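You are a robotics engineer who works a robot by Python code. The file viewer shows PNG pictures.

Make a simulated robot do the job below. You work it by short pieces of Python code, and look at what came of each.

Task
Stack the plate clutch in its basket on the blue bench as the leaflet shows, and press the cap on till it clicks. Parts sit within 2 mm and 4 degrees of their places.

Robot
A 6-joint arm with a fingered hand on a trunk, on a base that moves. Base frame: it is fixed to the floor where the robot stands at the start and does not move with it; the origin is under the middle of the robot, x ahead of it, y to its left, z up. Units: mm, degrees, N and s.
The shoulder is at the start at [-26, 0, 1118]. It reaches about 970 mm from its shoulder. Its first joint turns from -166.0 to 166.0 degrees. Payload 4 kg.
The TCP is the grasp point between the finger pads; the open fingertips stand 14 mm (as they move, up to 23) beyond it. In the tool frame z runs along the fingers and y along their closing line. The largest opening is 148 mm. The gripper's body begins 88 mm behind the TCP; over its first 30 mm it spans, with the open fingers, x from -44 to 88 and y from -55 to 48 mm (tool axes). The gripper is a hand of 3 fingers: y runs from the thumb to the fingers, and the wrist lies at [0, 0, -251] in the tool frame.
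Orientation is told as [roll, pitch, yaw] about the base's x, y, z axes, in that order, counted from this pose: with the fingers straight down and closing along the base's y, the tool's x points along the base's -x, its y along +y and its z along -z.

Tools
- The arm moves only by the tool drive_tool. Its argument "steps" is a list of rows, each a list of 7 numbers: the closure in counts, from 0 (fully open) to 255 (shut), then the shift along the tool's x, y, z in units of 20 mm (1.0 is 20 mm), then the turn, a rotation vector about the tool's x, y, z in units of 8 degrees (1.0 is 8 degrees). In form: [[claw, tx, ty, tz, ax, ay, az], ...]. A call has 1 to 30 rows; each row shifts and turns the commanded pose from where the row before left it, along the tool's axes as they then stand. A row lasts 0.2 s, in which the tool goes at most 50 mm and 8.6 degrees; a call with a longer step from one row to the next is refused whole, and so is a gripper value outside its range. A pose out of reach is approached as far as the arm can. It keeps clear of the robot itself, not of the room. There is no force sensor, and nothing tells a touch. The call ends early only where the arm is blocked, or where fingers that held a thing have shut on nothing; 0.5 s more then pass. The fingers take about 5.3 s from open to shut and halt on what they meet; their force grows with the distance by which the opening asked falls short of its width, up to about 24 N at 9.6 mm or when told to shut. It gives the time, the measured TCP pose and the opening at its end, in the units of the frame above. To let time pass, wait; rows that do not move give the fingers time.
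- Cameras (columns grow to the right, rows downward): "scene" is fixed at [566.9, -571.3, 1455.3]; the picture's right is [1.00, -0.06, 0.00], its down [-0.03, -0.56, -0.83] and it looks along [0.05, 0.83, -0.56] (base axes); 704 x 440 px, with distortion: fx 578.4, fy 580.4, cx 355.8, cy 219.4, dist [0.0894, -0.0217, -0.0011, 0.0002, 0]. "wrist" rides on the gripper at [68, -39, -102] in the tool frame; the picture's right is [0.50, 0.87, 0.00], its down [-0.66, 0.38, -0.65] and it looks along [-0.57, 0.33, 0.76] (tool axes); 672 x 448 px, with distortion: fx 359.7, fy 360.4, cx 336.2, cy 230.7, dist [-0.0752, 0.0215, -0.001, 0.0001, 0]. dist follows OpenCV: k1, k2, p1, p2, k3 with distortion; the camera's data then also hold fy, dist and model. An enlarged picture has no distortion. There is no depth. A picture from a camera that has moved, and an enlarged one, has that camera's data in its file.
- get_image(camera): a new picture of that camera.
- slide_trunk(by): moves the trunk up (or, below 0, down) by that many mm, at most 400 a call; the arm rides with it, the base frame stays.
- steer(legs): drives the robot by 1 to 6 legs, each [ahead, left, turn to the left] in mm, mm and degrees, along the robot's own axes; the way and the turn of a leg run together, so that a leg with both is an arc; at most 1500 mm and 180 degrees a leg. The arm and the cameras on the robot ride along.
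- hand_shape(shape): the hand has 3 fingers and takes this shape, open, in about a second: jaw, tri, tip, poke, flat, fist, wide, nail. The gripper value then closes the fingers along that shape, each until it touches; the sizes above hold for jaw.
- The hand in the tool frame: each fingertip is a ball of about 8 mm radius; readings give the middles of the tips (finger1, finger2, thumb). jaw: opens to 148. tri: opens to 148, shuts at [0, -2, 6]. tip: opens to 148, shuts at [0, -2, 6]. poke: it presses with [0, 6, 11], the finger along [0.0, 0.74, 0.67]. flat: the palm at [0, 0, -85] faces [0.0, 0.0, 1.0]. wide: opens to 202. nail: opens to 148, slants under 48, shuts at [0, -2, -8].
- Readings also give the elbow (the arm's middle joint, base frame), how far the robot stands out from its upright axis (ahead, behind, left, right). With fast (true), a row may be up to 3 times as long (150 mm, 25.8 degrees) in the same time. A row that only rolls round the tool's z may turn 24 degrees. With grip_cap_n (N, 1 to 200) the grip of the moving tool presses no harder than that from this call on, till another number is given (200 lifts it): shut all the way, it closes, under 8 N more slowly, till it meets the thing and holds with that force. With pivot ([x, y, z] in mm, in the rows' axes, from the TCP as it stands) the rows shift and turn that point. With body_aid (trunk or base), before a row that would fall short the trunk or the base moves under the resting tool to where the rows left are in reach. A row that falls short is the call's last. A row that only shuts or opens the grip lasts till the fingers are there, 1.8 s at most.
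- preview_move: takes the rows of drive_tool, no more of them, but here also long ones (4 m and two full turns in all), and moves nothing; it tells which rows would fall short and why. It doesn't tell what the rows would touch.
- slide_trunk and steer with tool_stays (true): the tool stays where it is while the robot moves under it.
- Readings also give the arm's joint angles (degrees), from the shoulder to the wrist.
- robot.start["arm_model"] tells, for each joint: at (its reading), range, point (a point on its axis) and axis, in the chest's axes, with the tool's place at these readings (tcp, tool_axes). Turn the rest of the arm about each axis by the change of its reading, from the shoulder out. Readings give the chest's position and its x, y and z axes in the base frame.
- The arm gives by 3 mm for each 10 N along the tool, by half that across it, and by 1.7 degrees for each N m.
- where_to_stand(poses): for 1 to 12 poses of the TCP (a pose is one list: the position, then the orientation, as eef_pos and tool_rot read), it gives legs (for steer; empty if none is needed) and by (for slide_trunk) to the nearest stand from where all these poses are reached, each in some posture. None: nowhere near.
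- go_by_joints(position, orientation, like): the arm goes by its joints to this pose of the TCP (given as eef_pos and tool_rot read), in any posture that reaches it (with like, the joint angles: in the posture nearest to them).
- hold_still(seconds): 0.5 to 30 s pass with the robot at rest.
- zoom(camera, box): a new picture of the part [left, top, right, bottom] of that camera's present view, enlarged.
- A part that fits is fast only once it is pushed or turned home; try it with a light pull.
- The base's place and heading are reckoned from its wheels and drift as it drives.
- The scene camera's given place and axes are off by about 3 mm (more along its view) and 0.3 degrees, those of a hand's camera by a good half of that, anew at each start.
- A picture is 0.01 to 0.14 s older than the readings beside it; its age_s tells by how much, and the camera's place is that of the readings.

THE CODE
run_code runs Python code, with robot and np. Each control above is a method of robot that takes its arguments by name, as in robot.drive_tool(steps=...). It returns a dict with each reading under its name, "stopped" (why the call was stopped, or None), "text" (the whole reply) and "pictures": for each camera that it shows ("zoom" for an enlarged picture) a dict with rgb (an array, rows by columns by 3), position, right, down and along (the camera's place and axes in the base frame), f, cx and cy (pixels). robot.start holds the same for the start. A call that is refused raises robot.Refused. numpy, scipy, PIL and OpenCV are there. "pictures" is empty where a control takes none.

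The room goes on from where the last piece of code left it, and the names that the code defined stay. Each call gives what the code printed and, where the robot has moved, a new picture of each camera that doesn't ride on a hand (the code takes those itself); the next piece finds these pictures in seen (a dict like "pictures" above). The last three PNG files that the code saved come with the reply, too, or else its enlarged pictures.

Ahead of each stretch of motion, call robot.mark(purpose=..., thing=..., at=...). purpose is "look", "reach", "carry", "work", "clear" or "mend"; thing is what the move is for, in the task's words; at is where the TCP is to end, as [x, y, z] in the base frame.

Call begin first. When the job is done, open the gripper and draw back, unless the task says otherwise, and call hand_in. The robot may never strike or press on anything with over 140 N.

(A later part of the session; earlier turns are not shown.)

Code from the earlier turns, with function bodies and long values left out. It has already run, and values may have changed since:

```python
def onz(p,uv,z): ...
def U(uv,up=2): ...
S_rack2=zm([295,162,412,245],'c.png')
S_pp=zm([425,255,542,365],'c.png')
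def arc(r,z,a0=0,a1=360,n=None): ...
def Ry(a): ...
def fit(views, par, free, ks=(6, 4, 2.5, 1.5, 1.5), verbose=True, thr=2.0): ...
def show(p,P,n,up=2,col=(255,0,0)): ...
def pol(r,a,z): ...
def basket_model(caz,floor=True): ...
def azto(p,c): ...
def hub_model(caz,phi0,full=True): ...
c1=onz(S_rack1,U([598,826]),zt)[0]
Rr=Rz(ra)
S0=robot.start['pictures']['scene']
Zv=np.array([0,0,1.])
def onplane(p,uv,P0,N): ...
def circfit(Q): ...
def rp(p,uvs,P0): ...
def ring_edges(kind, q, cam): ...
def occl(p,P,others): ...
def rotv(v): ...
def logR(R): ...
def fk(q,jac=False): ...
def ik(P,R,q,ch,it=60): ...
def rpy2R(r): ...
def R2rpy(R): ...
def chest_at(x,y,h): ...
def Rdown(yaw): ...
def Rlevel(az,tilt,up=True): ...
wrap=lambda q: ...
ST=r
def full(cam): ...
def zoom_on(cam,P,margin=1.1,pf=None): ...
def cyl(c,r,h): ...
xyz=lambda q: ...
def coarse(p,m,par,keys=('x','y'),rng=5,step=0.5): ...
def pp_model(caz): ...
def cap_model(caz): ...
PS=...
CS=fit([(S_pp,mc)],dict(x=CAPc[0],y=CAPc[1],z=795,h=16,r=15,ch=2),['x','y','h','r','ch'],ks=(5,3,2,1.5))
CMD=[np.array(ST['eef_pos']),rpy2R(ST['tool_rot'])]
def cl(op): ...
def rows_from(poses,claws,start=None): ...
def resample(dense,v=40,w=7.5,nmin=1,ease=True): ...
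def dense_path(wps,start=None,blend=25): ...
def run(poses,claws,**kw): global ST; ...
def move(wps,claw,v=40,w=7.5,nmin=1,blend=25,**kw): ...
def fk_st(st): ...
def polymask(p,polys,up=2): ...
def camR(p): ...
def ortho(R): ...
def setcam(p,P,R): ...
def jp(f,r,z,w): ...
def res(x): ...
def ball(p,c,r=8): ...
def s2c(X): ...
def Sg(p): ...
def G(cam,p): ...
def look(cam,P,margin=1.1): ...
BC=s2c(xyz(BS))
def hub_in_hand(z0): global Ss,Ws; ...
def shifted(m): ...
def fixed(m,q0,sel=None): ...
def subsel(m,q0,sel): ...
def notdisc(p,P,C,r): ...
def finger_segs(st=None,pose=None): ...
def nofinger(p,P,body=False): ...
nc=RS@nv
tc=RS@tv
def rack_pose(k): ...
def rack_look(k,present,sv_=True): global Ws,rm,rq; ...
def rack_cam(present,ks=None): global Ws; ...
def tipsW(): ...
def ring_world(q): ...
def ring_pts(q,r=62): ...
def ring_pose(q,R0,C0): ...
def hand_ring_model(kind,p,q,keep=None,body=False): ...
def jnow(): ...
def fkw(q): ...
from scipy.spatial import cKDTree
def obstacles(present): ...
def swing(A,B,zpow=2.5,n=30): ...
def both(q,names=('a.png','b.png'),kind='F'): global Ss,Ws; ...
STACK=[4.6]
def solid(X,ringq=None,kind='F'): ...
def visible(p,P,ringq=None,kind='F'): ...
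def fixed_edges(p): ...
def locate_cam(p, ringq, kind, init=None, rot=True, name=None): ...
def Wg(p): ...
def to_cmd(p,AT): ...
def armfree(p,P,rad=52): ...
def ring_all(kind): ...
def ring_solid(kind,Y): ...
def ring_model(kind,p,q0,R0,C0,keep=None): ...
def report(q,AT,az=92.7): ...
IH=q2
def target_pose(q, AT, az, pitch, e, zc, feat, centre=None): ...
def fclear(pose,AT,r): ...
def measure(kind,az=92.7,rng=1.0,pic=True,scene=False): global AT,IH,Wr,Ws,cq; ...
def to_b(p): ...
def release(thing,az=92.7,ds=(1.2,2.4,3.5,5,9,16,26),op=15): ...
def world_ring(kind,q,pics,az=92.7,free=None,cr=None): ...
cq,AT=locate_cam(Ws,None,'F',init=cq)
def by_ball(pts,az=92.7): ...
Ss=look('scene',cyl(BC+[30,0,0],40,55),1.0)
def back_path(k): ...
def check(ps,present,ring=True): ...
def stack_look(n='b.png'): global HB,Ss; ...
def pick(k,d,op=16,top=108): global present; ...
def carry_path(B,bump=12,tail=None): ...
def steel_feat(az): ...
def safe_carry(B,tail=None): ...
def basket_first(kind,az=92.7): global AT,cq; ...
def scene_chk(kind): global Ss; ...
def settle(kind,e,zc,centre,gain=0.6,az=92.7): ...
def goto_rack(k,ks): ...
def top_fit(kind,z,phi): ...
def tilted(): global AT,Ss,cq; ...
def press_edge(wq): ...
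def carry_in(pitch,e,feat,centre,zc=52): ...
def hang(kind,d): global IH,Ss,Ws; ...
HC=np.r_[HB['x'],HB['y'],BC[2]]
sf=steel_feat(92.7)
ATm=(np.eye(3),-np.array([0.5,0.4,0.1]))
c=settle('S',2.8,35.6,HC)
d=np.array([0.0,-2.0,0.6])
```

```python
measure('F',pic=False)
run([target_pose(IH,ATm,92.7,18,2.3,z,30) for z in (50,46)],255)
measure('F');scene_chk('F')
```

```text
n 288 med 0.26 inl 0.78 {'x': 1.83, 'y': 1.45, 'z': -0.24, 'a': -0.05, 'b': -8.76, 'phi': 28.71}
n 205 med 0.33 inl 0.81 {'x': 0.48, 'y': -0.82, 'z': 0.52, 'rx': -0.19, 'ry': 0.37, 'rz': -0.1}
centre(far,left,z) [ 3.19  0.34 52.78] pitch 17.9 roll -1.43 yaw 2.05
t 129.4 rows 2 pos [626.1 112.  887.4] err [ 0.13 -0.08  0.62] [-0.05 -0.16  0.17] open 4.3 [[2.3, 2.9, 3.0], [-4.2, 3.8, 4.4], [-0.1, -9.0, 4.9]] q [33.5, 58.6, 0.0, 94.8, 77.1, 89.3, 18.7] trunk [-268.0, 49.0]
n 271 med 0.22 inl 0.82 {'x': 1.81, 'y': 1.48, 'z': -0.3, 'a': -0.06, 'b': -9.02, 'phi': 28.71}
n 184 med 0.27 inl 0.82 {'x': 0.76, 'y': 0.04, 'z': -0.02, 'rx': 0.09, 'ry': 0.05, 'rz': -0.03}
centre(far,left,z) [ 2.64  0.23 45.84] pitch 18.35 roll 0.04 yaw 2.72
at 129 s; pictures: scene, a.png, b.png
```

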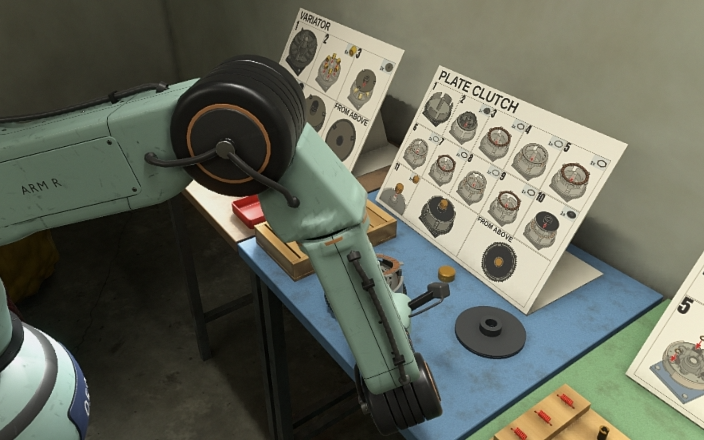

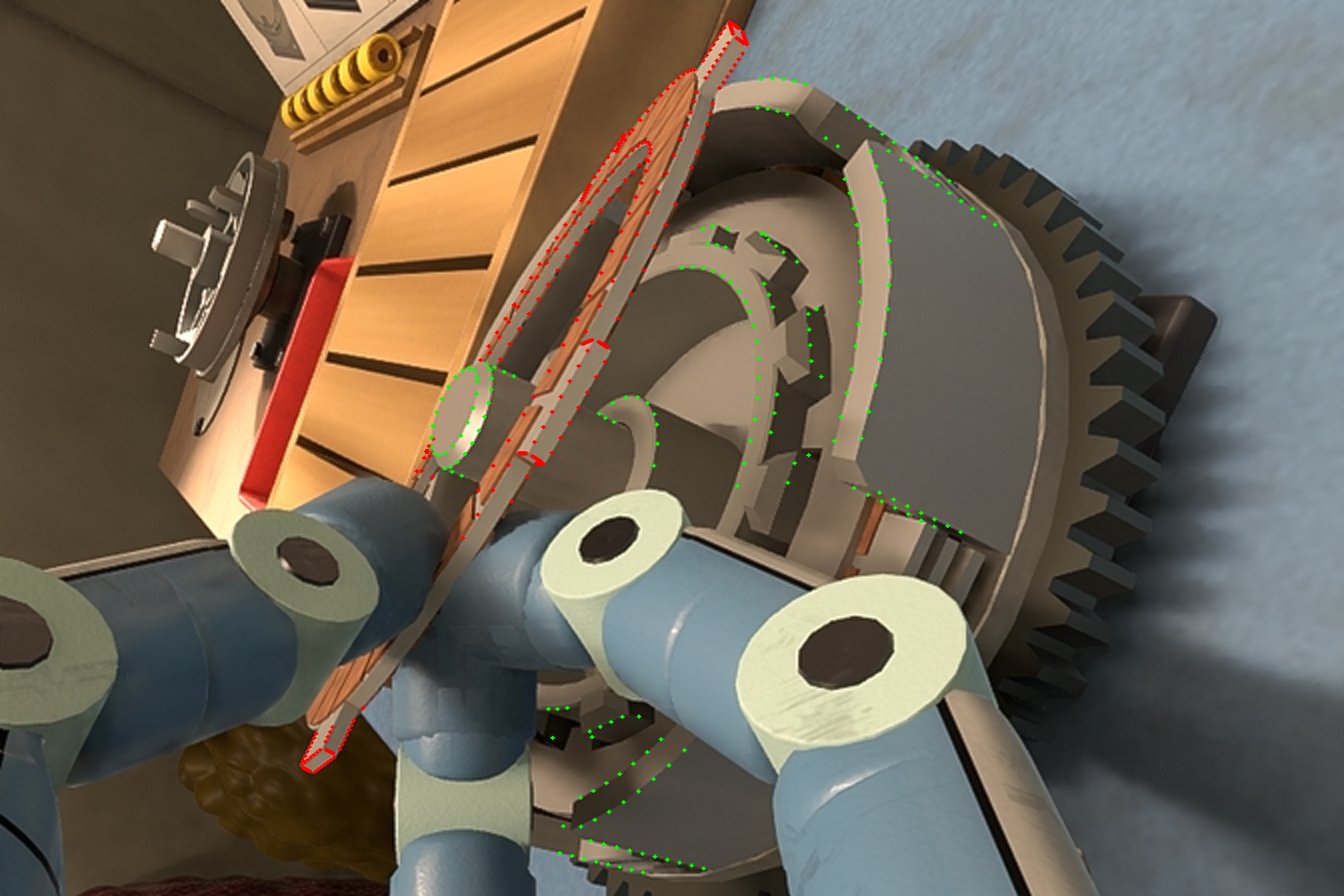

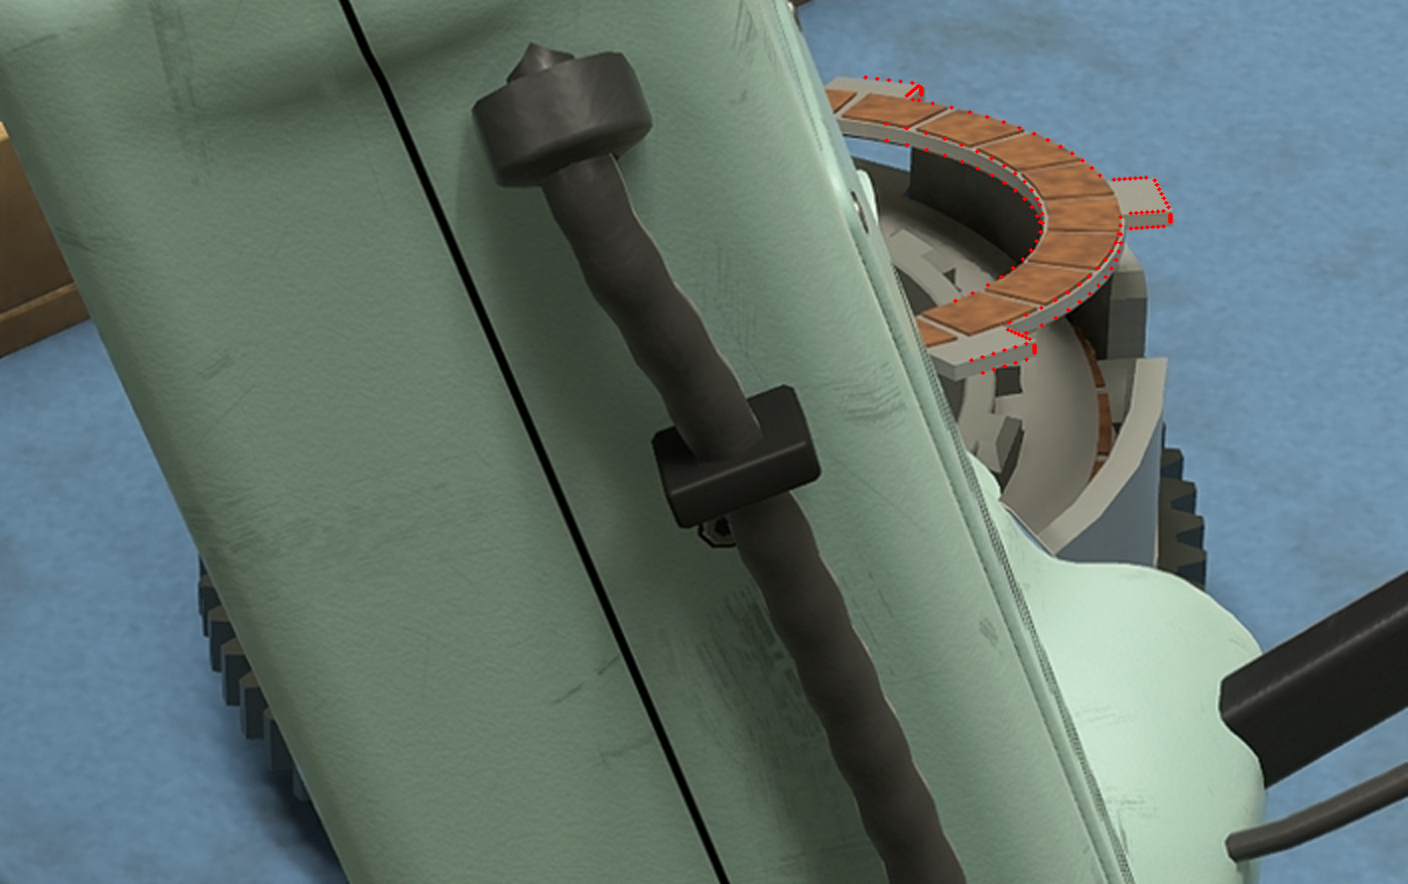

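```python
print(fclear((CMD[0]+[0,0,38.7-45.84],CMD[1]),AT,6))
c=settle('F',2.5,38.7,BC,gain=0.6)
assert 1.4<c[0]<4 and abs(c[1])<1.0 and c[2]<40
Ws=release('friction plate',ds=(0.5,1.2,2.2,4,9,17,26))
```

```text
2.3164069598334454
t 130.3 rows 2 pos [626.7 112.4 880.9] err [0.59 0.4  1.26] [-0.05 -0.16  0.17] open 4.4 [[2.3, 2.9, 3.0], [-4.2, 3.8, 4.4], [-0.1, -9.0, 4.9]] q [33.4, 59.6, 0.0, 94.1, 77.2, 89.2, 18.4] trunk [-268.0, 49.0]
n 261 med 0.24 inl 0.75 {'x': 1.8, 'y': 1.08, 'z': -0.24, 'a': -0.23, 'b': -9.34, 'phi': 29.17}
n 194 med 0.2 inl 0.9 {'x': 0.12, 'y': 0.0, 'z': -0.23, 'rx': 0.17, 'ry': 0.01, 'rz': -0.11}
centre(far,left,z) [ 2.5  -0.14 38.68] pitch 18.76 roll -0.13 yaw 3.26
t 132.6 rows 7 pos [627.3  84.5 882.4] err [-0.04 -1.53  2.76] [-0.05 -0.16  0.17] open 14.3 [[13.1, 8.1, 5.5], [-12.6, 8.5, 5.7], [-0.1, -15.4, 7.0]] q [36.2, 60.2, 0.0, 92.7, 74.7, 90.6, 18.9] trunk [-268.0, 49.0]
at 133 s; pictures: scene, a.png
```

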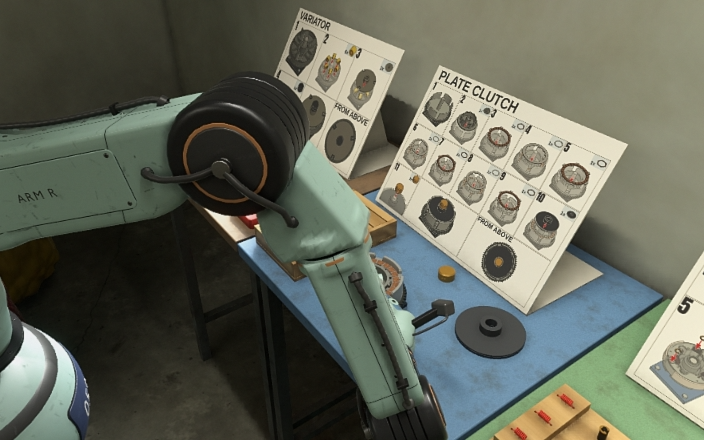

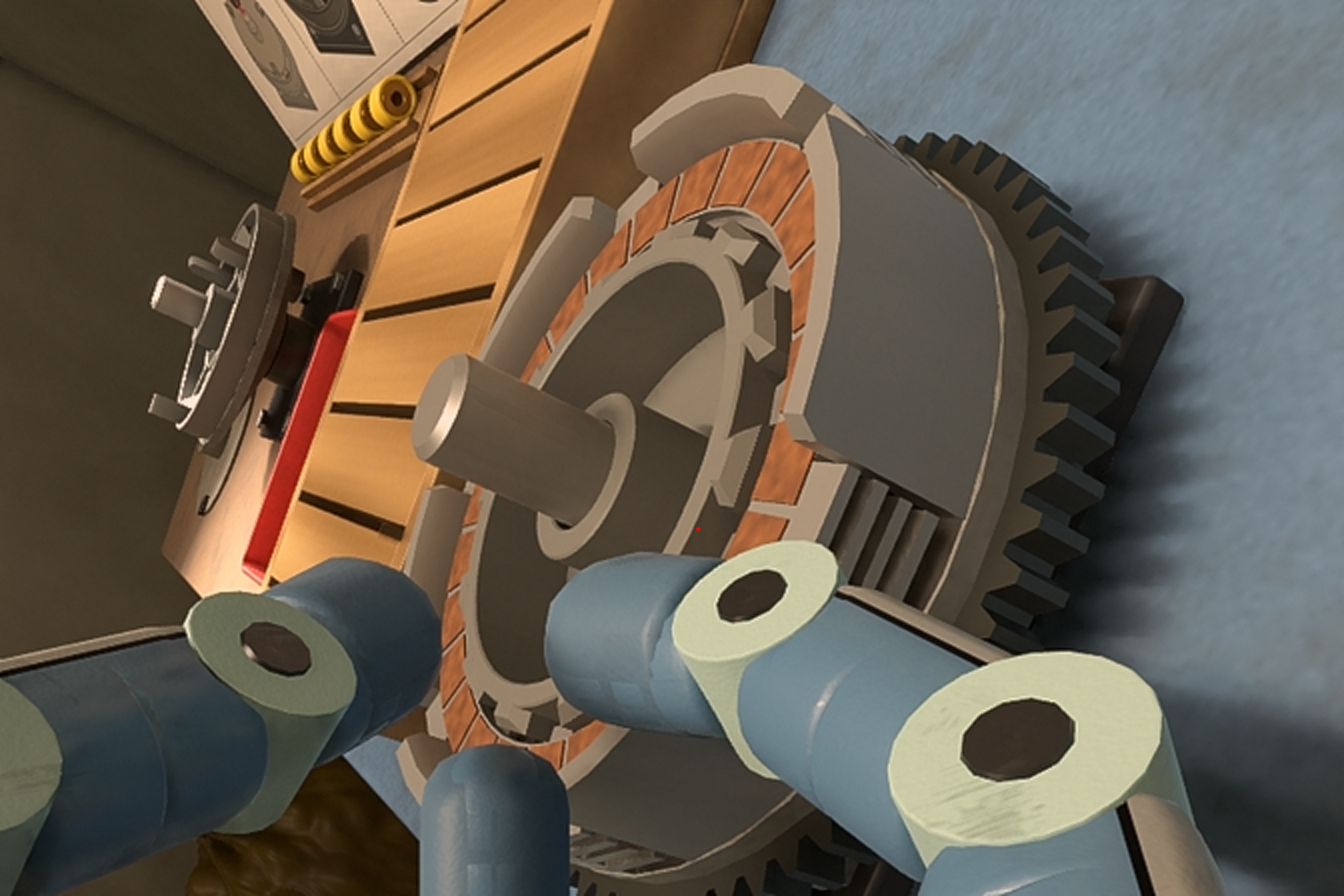

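```python
PPw=s2c(xyz(PS));CAPw=s2c(xyz(CS));print(PPw,CAPw)
def bez(B,RB,up=80,dn=50,v=45,w=8.3,nmin=1):
    A=(CMD[0].copy(),CMD[1]);rv=logR(A[1].T@RB);C1_=A[0]+Zv*up;C2_=B+Zv*dn
    return resample([((1-u)**3*A[0]+3*u*(1-u)**2*C1_+3*u*u*(1-u)*C2_+u**3*B,A[1]@rotv(u*rv)) for u in np.linspace(0,1,40)],v,w,nmin)
ps=bez(PPw+Zv*52,Rdown(-85),50,50);o=check(ps,[],False);assert o[1:,1].min()>10
pv=robot.preview_move(steps=rows_from(ps,cl(44)))['text'];print(pv);assert 'every row is in reach' in pv
robot.mark(purpose='reach',thing='pressure plate',at=(PPw+Zv*24).round().tolist())
run(ps,cl(44))
def see_part(modelf,q,c,r,h,free=('x','y','z'),name='a.png',rng=4):
    global Ws
    Ws=look('wrist',cyl(c,r,h));q=dict(q,x=c[0],y=c[1],z=c[2]);m=subsel(modelf(azto(Ws,c)),q,lambda P:nofinger(Ws,P))
    q=fit([(Ws,m)],coarse(Ws,m,q,rng=rng),list(free),ks=(4,3,2,1.5));show(Ws,m(q)[0],name);return q
PQ=see_part(pp_model,PS,PPw,58,22);print(xyz(PQ)-PPw)
stack_look();top_fit('F',19.8,30);STACK[0]=21.3
```

```text
[813.55  79.85 798.7 ] [771.08 218.23 798.7 ]
clear [[11, 17, 22, 28, 33, 41, 51, 59, 67, 76, 61, 48, 38, 32, 31, 31]] max dq [1.73 2.17 6.76 5.21 6.62 2.85]
every row is in reach
fingertips at the last pose, as now bent (base frame): [[821.0, 93.0, 847.0], [823.0, 67.0, 847.0], [799.0, 78.0, 846.0]]
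t 136.2 rows 16 pos [814.   80.6 854.2] err [0.45 0.75 3.5 ] [ 0.12 -0.19  0.2 ] open 43.6 [[26.5, 15.1, 5.4], [-25.9, 14.3, 5.6], [0.4, -29.9, 7.0]] q [14.4, 59.5, 0.0, 49.9, 2.3, 62.7, 4.6] trunk [-268.0, 49.0]
n 117 med 0.25 inl 0.86 {'x': 811.92, 'y': 78.37, 'z': 797.44}
[-1.63 -1.48 -1.26]
n 143 med 0.24 inl 0.9 {'x': 622.94, 'y': 160.97, 'phi': -110.42}
n 217 med 0.28 inl 0.86 {'x': 0.31, 'y': -0.11, 'a': -0.03, 'b': -0.21, 'phi': 30.28}
at 136 s; pictures: scene, a.png, b.png
```

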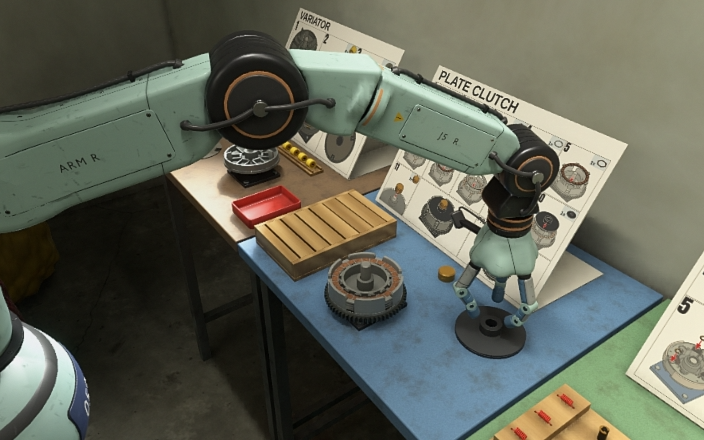

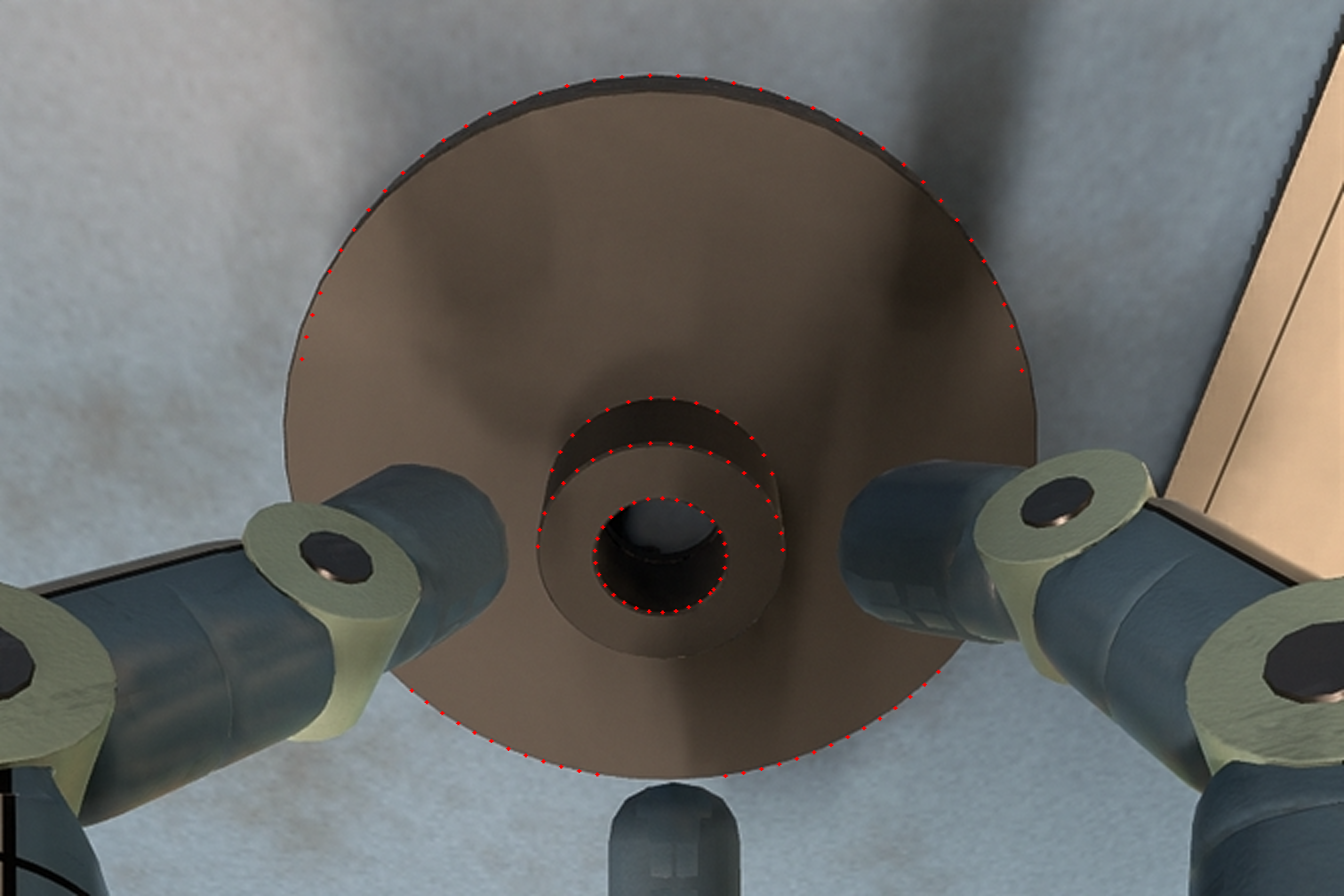

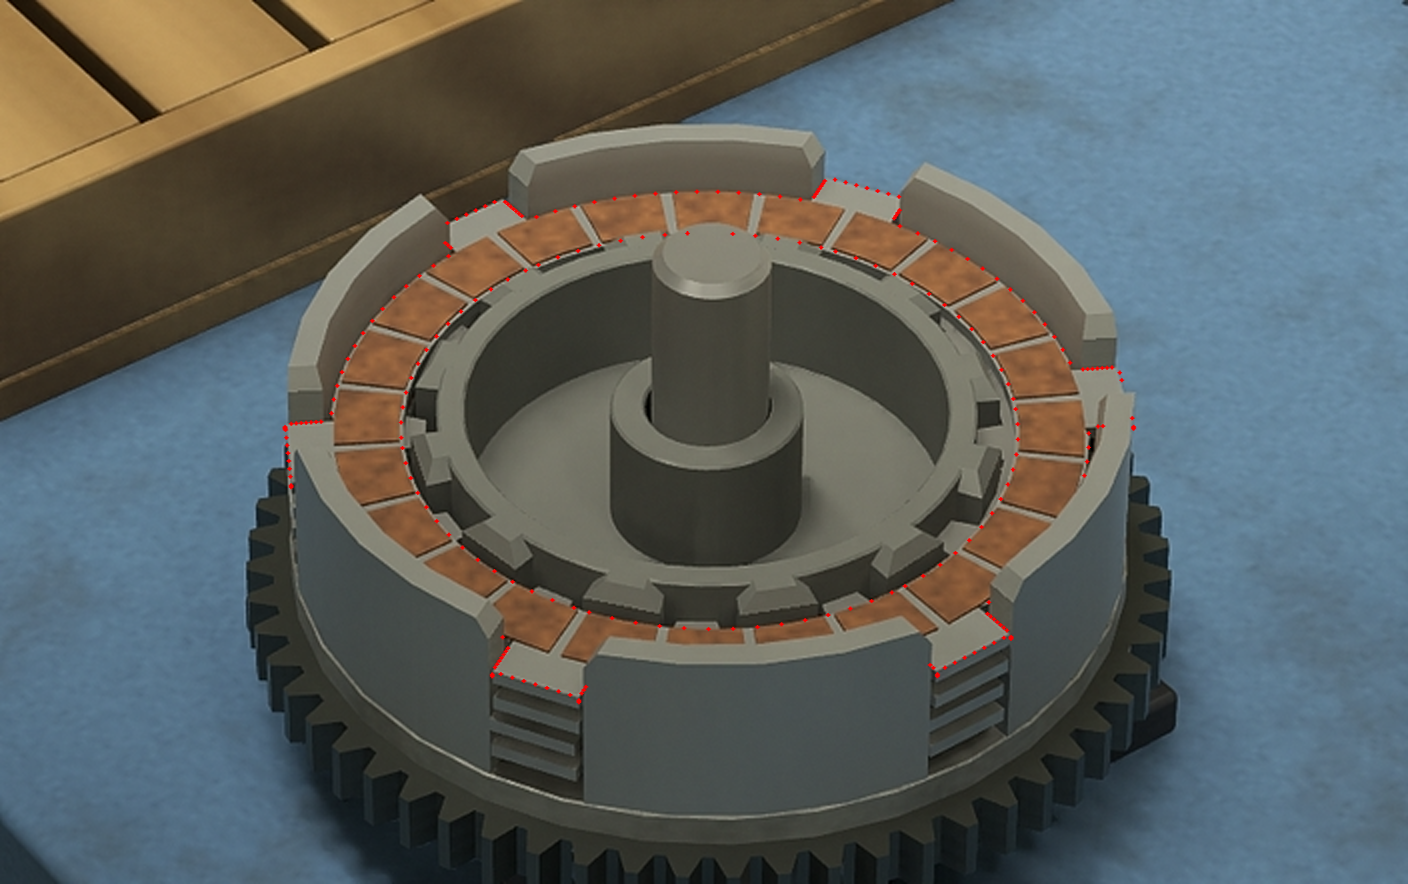

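```python
g=xyz(PQ)+Zv*23.3;R=CMD[1]
run([(g+Zv*h,R) for h in (18,7,1.5,0,0,0,0)],[cl(42)]*3+[255]*4)
assert 27<ST['opening']<36
robot.mark(purpose='carry',thing='pressure plate',at=[623,161,873])
tgt=np.r_[BC[:2],BC[2]+61+23.3]
move([(g+Zv*22,R),(g+(tgt-g)*[.3,.3,0]+Zv*98,Rdown(-77)),(tgt,Rdown(-57))],255,v=34,blend=35)
def held_fit(modelf,q0,zb,r,h,rdisc):
    global Ws,Ss
    c=np.r_[CMD[0][:2],zb];Ws=look('wrist',np.vstack([cyl(c,r,h),cyl(BC,62,29)]),1.03);Ss=look('scene',np.vstack([cyl(c,r,h),cyl(BC+Zv*25,min(r,62),29)]))
    q=dict(q0,x=c[0],y=c[1],z=zb,rx=0,ry=0,dx=0,dy=0,dz=0.5)
    P,T=fixed_edges(Ws);k=visible(Ws,P)&nofinger(Ws,P)&notdisc(Ws,P,c,rdisc)&notdisc(Ws,P,c+Zv*7,rdisc)&(np.linalg.norm((P-BC)[:,:2],axis=1)>50);P,T=P[k],T[k]
    mb=shifted(lambda q:(P,T));q=fit([(Ws,mb)],coarse(Ws,mb,q,('dx','dy'),3,0.5),['dx','dy','dz'],ks=(3,2,1.5))
    mw=shifted(subsel(modelf(azto(Ws,BC)),q,lambda P:nofinger(Ws,P)));ms=subsel(modelf(azto(Ss,BC)),q,lambda P:nofinger(Ss,P))
    q=coarse(Ss,ms,q,('x','z'),4,0.5);q=coarse(Ws,mw,q,('x','y'),2,0.5)
    q=fit([(Ws,mw),(Ss,ms),(Ws,mb)],q,['x','y','z','rx','ry','dx','dy','dz'],ks=(5,4,3,2,1.5))
    print('offset',xyz(q)-BC);show(Ws,[mw(q)[0],mb(q)[0]],'a.png');show(Ss,ms(q)[0],'b.png');return q
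q=held_fit(pp_model,PS,BC[2]+62,56,22,57)
```

```text
t 138.0 rows 7 pos [812.5  78.4 821.7] err [0.58 0.03 0.96] [ 0.11 -0.09  0.1 ] open 30.7 [[19.3, 10.6, 5.9], [-19.5, 10.2, 5.5], [0.1, -21.9, 5.0]] q [14.5, 62.0, 0.0, 50.1, 2.4, 60.0, 4.4] trunk [-268.0, 49.0]
t 140.5 rows 10 pos [622.3 161.4 914.5] err [-1.12  0.56  1.8 ] [-0.06 -0.28  0.1 ] open 30.7 [[19.3, 10.6, 5.9], [-17.9, 11.0, 5.8], [-0.7, -20.6, 5.3]] q [1.6, 29.9, 0.0, 99.0, 0.1, 42.9, -9.4] trunk [-268.0, 49.0]
n 91 med 0.38 inl 0.75 {'dx': -0.34, 'dy': 0.08, 'dz': 0.26}
n 279 med 0.34 inl 0.78 {'x': 622.38, 'y': 161.41, 'z': 890.83, 'rx': -0.57, 'ry': -0.08, 'dx': -0.44, 'dy': 0.06, 'dz': 0.61}
offset [-1.04  0.57 62.43]
at 140 s; pictures: scene, a.png, b.png
```

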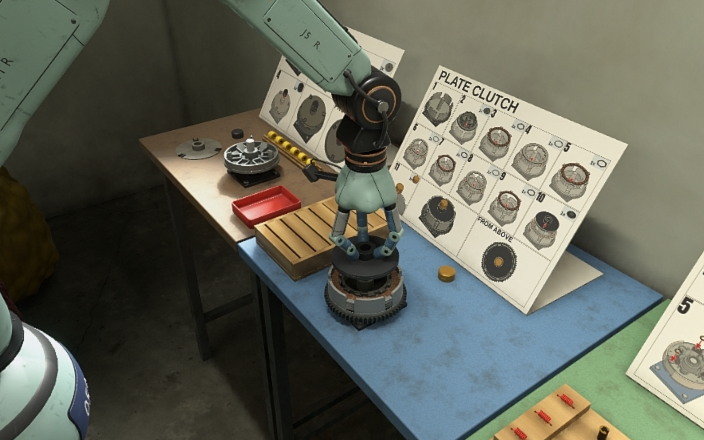

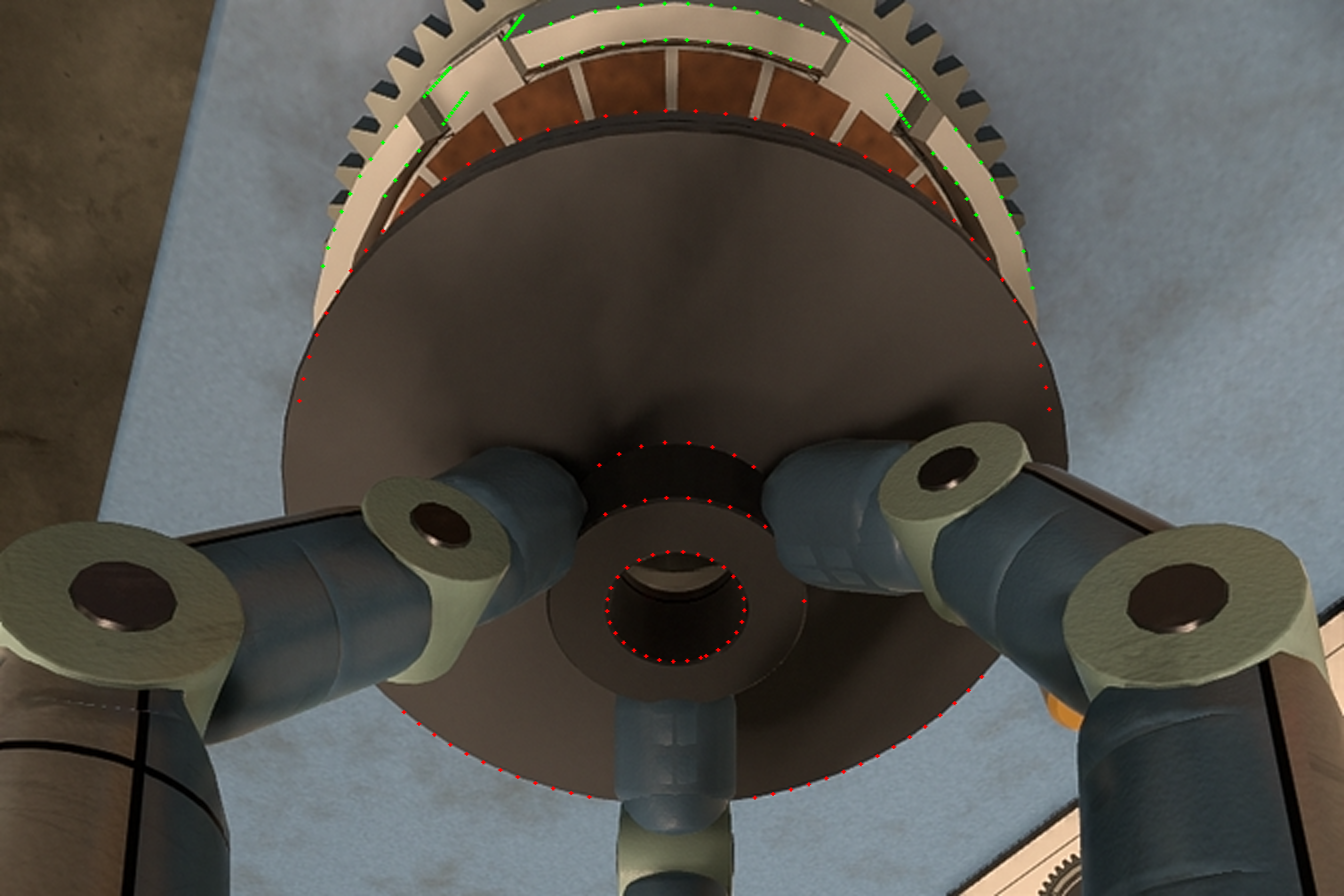

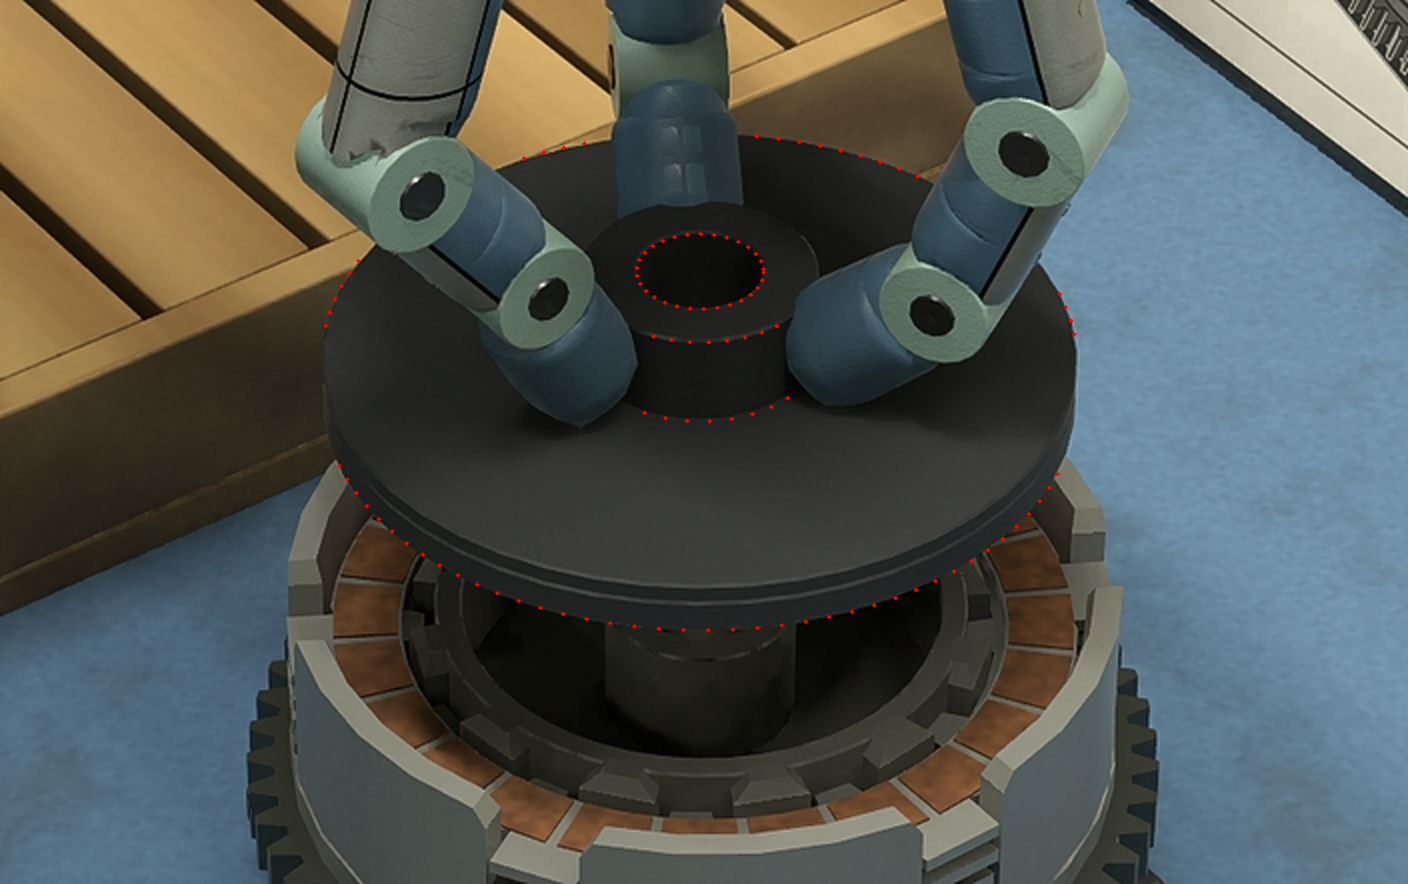

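```python
P=CMD[0]+[0.8,-0.6,0];R=CMD[1]
run([(P-Zv*d,R) for d in (4,9,14,20,28,35,39.5,41.2)],255)
def pp_check(body=False):
    global Ss
    Ss=look('scene',cyl(BC,66,55));q=dict(PS,x=BC[0],y=BC[1],z=BC[2]+21.3,rx=0,ry=0)
    ms=subsel(pp_model(azto(Ss,BC)),q,lambda P:nofinger(Ss,P)&visible(Ss,P)&(P[:,2]>BC[2]+25))
    q=fit([(Ss,ms)],coarse(Ss,ms,q,('x','z'),4,0.5),['x','z','rx','ry'],ks=(3,2,1.5));print(xyz(q)-BC);show(Ss,ms(q)[0],'b.png');return q
q=pp_check()
```

```text
t 142.4 rows 8 pos [623.7 160.7 872.8] err [-0.52  0.46  1.3 ] [ 0.02 -0.22 -0.1 ] open 30.7 [[19.3, 10.6, 5.9], [-17.6, 9.8, 5.3], [-0.4, -22.4, 4.8]] q [1.8, 34.3, 0.0, 99.0, 0.3, 38.5, -9.7] trunk [-268.0, 49.0]
n 54 med 0.31 inl 0.7 {'x': 623.83, 'z': 850.34, 'rx': -0.31, 'ry': 0.11}
[ 0.41  0.   21.94]
at 142 s; pictures: scene, b.png
```

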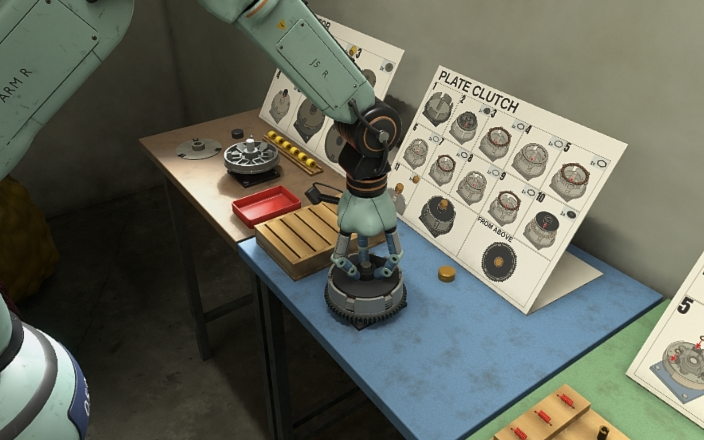

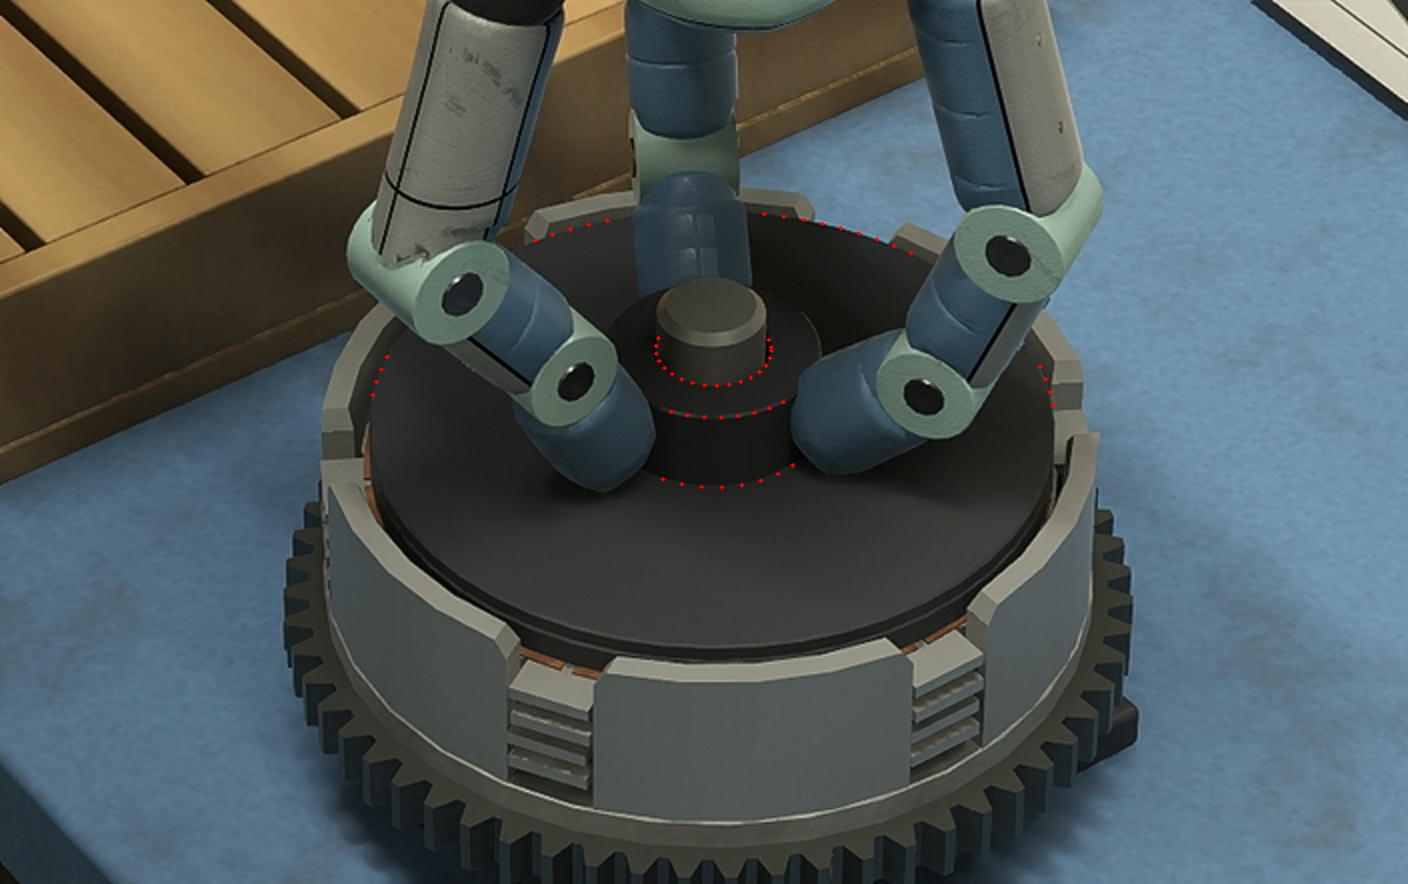

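```python
A_=onz(S_pp,U([1048,490]),795)[0];B_=onz(S_rack2,U([944,422]),795)[0];u_=(B_-A_)/np.linalg.norm(B_-A_);print('leaflet top',Rr.T@(onplane(S0,[628,144],A_,u_)[0]-A_))
P,R=CMD[0].copy(),CMD[1]
o=check([(CAPw+Zv*45,R),(CAPw+Zv*16,R)],[],False)
assert o[:,1].min()>-8
robot.mark(purpose='clear',thing='pressure plate',at=(P+Zv*30).round().tolist())
run([(P,R),(P,R),(P+Zv*3,R),(P+Zv*16,R),(P+Zv*32,R)],cl(42))
ps=resample(dense_path([(P+(CAPw-P)*[.25,.25,0]+Zv*42,R),(P+(CAPw-P)*[.85,.85,0]+Zv*25,R),(CAPw+Zv*44,R)],blend=35),40);check(ps,[],False)
robot.mark(purpose='reach',thing='cap',at=(CAPw+Zv*16).round().tolist())
run(ps,cl(42))
CQ=see_part(cap_model,CS,CAPw,30,16);print(xyz(CQ)-CAPw);q=pp_check()
```

```text
leaflet top [148.66  -4.9  266.14]
clear [[-3, -8]] max dq [0.01 2.8  0.79 0.   2.01 0.  ]
Traceback (most recent call last):
  File "code69", line 4, in <module>
    assert o[:,1].min()>-8
           ^^^^^^^^^^^^^^^
AssertionError
at 142 s; pictures: none, as the robot has not moved
```

```python
def obstacles(present):
    c=s2c(c1);O=[np.array([c+nc*a+tc*b for a in np.arange(0,231,10) for b in np.arange(0,145,12)])]
    O+=[arc(60,29,n=60)[0]+BC,arc(8.5,52,n=12)[0]+BC];A=s2c(A_);B=s2c(B_)
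    O+=[np.array([A+u*(B-A)+Zv*h+nc*h*0.53 for u in np.linspace(0,1,80) for h in np.arange(0,270,5)])]
    return cKDTree(np.vstack(O))
o=check([(CAPw+Zv*45,R),(CAPw+Zv*16,R)],[],False)
assert o[:,1].min()>12
robot.mark(purpose='clear',thing='pressure plate',at=(P+Zv*30).round().tolist())
run([(P,R),(P,R),(P+Zv*3,R),(P+Zv*16,R),(P+Zv*32,R)],cl(42))
ps=resample(dense_path([(P+(CAPw-P)*[.25,.25,0]+Zv*42,R),(P+(CAPw-P)*[.85,.85,0]+Zv*20,R),(CAPw+Zv*44,R)],blend=35),40);o=check(ps,[],False);assert o[:,1].min()>6
robot.mark(purpose='reach',thing='cap',at=(CAPw+Zv*16).round().tolist())
run(ps,cl(42))
CQ=see_part(cap_model,CS,CAPw,30,16);print(xyz(CQ)-CAPw);q=pp_check()
```

```text
clear [[33, 19]] max dq [0.01 2.8  0.79 0.   2.01 0.  ]
t 144.5 rows 5 pos [624.8 160.  903. ] err [ 0.58 -0.24 -0.5 ] [-0.06 -0.28 -0.1 ] open 43.5 [[24.5, 14.5, 5.2], [-24.9, 14.1, 5.6], [0.1, -29.0, 4.7]] q [1.7, 31.0, 0.0, 98.8, 0.2, 42.0, -9.4] trunk [-268.0, 49.0]
clear [[12, 20, 29, 37, 41, 29]] max dq [ 0.12  6.93 11.67  0.01  4.95  0.09]
t 146.1 rows 6 pos [771.5 217.7 845.1] err [ 0.42 -0.53  2.4 ] [-0.08 -0.05 -0.  ] open 43.7 [[24.5, 14.5, 5.2], [-24.9, 14.1, 5.6], [0.1, -29.0, 4.7]] q [2.2, 60.0, 0.0, 49.7, 0.2, 62.3, -9.9] trunk [-268.0, 49.0]
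n 83 med 0.18 inl 0.92 {'x': 769.57, 'y': 216.91, 'z': 797.74}
[-1.51 -1.32 -0.96]
n 84 med 0.2 inl 0.85 {'x': 623.79, 'z': 849.69, 'rx': 0.04, 'ry': 0.02}
[ 0.37  0.   21.29]
at 146 s; pictures: scene, a.png, b.png
```

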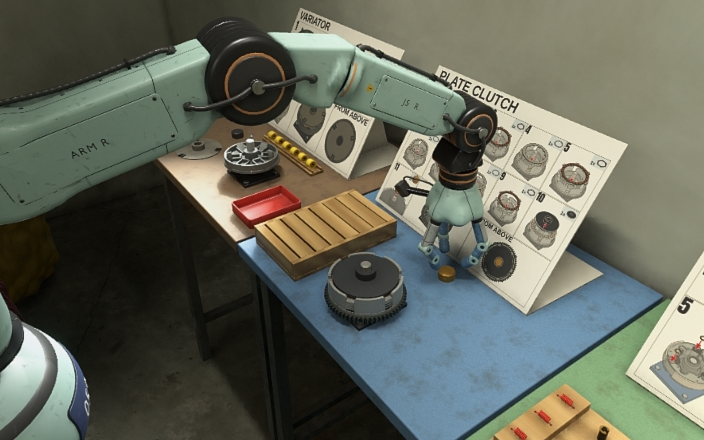

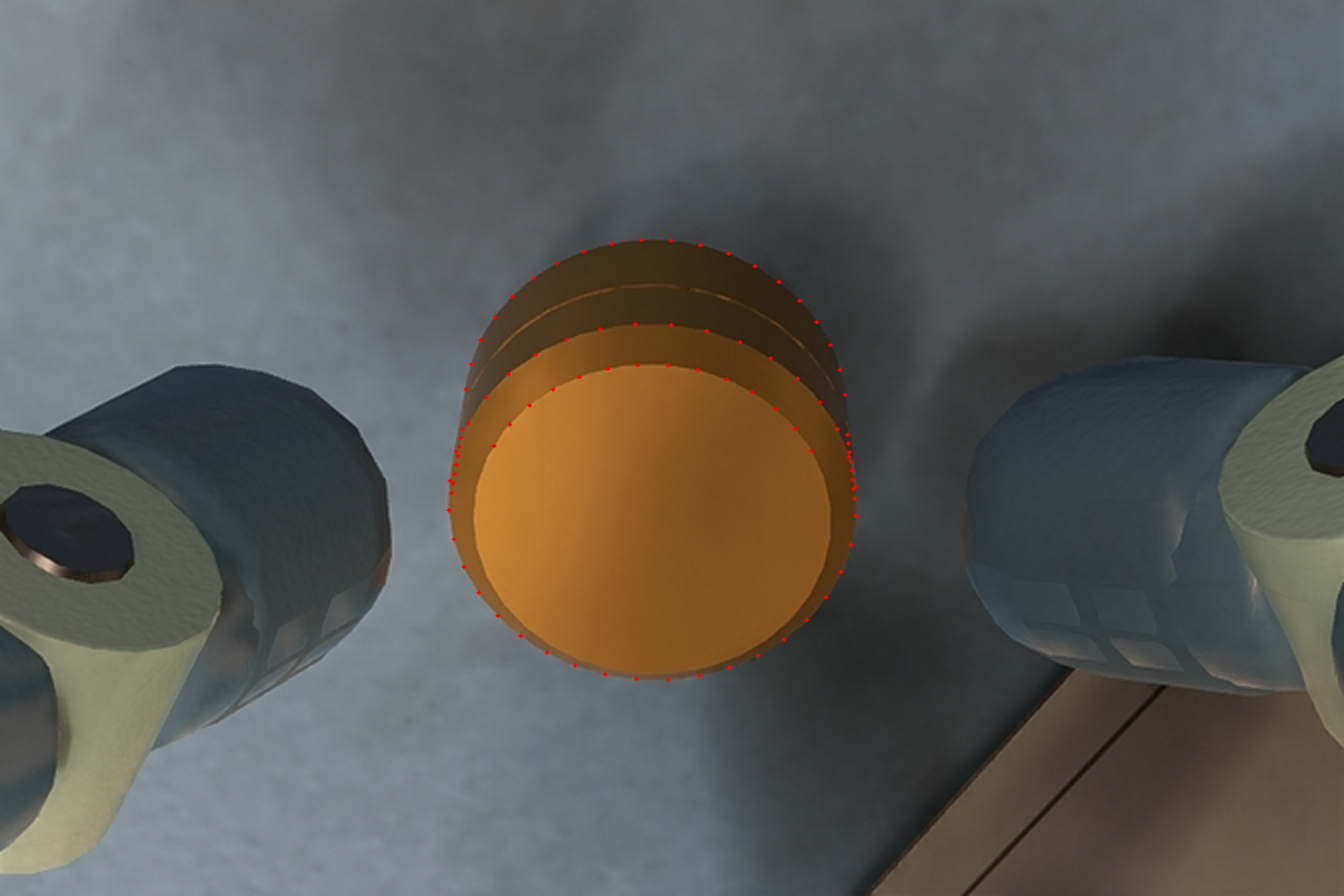

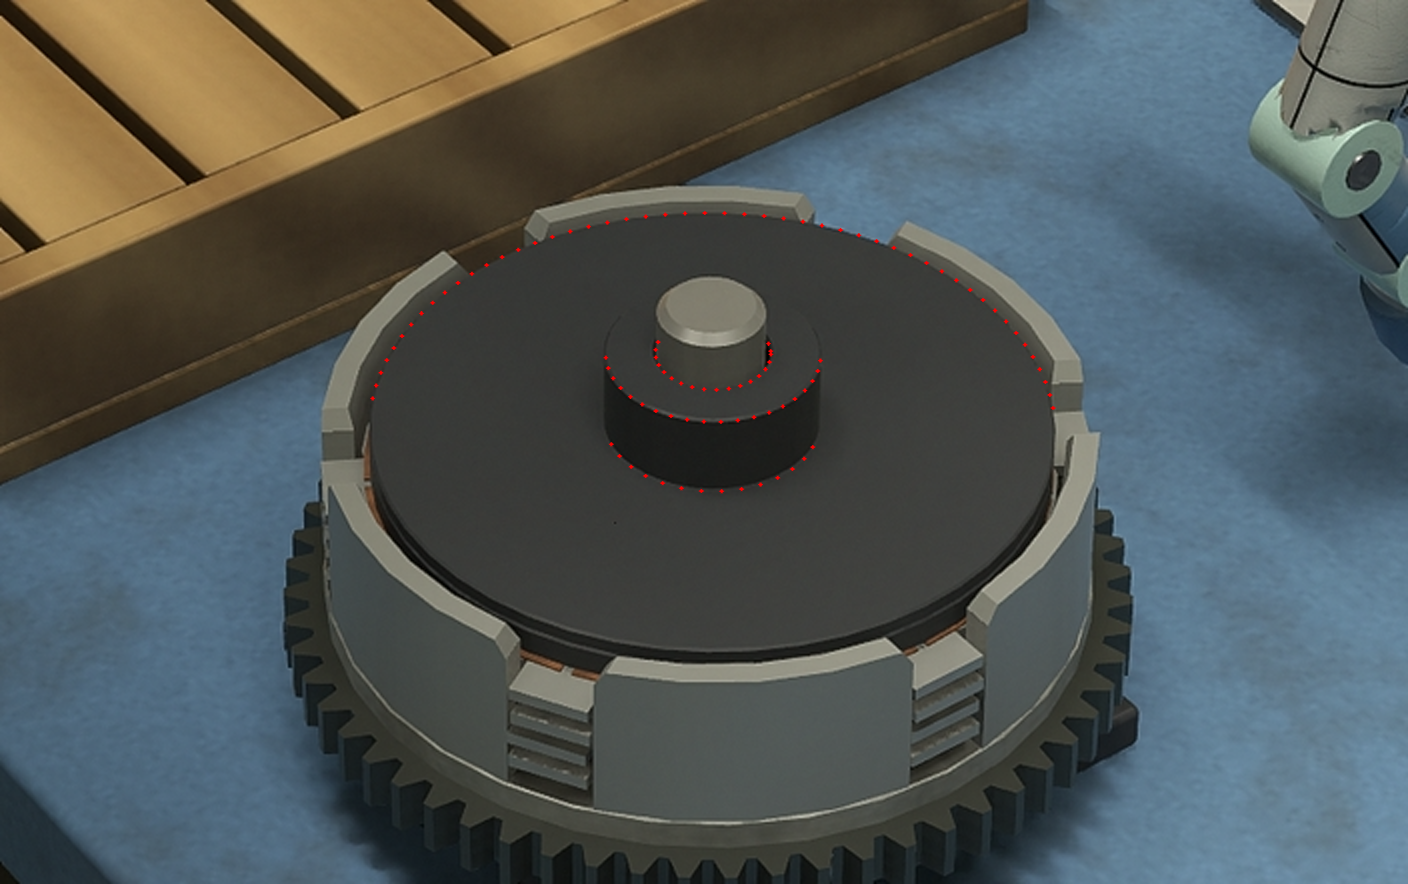

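```python
g=xyz(CQ)+Zv*15.6;R=CMD[1]
run([(g+Zv*h,R) for h in (18,7,1.5,0,0,0,0)],[cl(38)]*3+[255]*4)
assert 23<ST['opening']<32
robot.mark(purpose='carry',thing='cap',at=[623,161,887])
tgt=np.r_[BC[:2]+[0.6,-0.3],BC[2]+59+15.6]
move([(g+Zv*25-nc*3,R),(g+(tgt-g)*[.45,.45,0]+Zv*98,R),(tgt,R)],255,v=34,blend=35)
STACK[0]=28
q=held_fit(cap_model,CS,BC[2]+60.5,30,16,17)
```

```text
t 147.9 rows 7 pos [769.5 217.7 816.5] err [-0.07  0.79  3.16] [ 0.13 -0.39 -0.1 ] open 33.1 [[17.1, 10.2, 4.3], [-16.8, 9.3, 3.7], [0.5, -21.3, 3.7]] q [2.2, 62.2, 0.0, 50.4, 0.2, 59.2, -9.9] trunk [-268.0, 49.0]
Traceback (most recent call last):
  File "code71", line 3, in <module>
    assert 23<ST['opening']<32
           ^^^^^^^^^^^^^^^^^^^
AssertionError
at 148 s; pictures: scene
```

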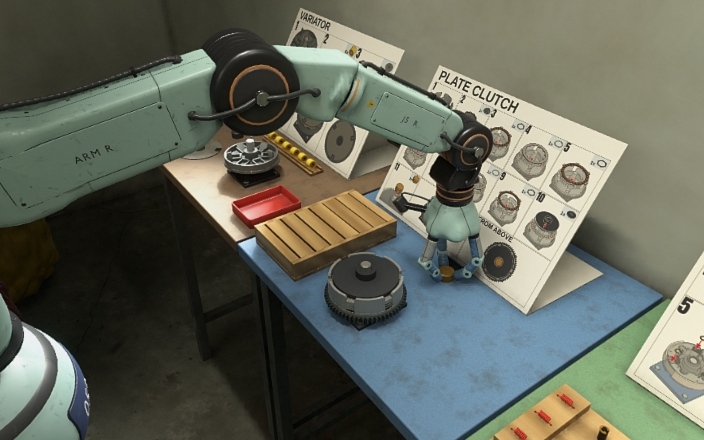

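```python
see_part(cap_model,CS,xyz(CQ),35,16);Ss=look('scene',cyl(CAPw,45,40));show(Ss,np.array([CAPw]),'b.png')
```

```text
n 44 med 0.22 inl 0.91 {'x': 768.5, 'y': 216.63, 'z': 797.48}
at 148 s; pictures: a.png, b.png
```

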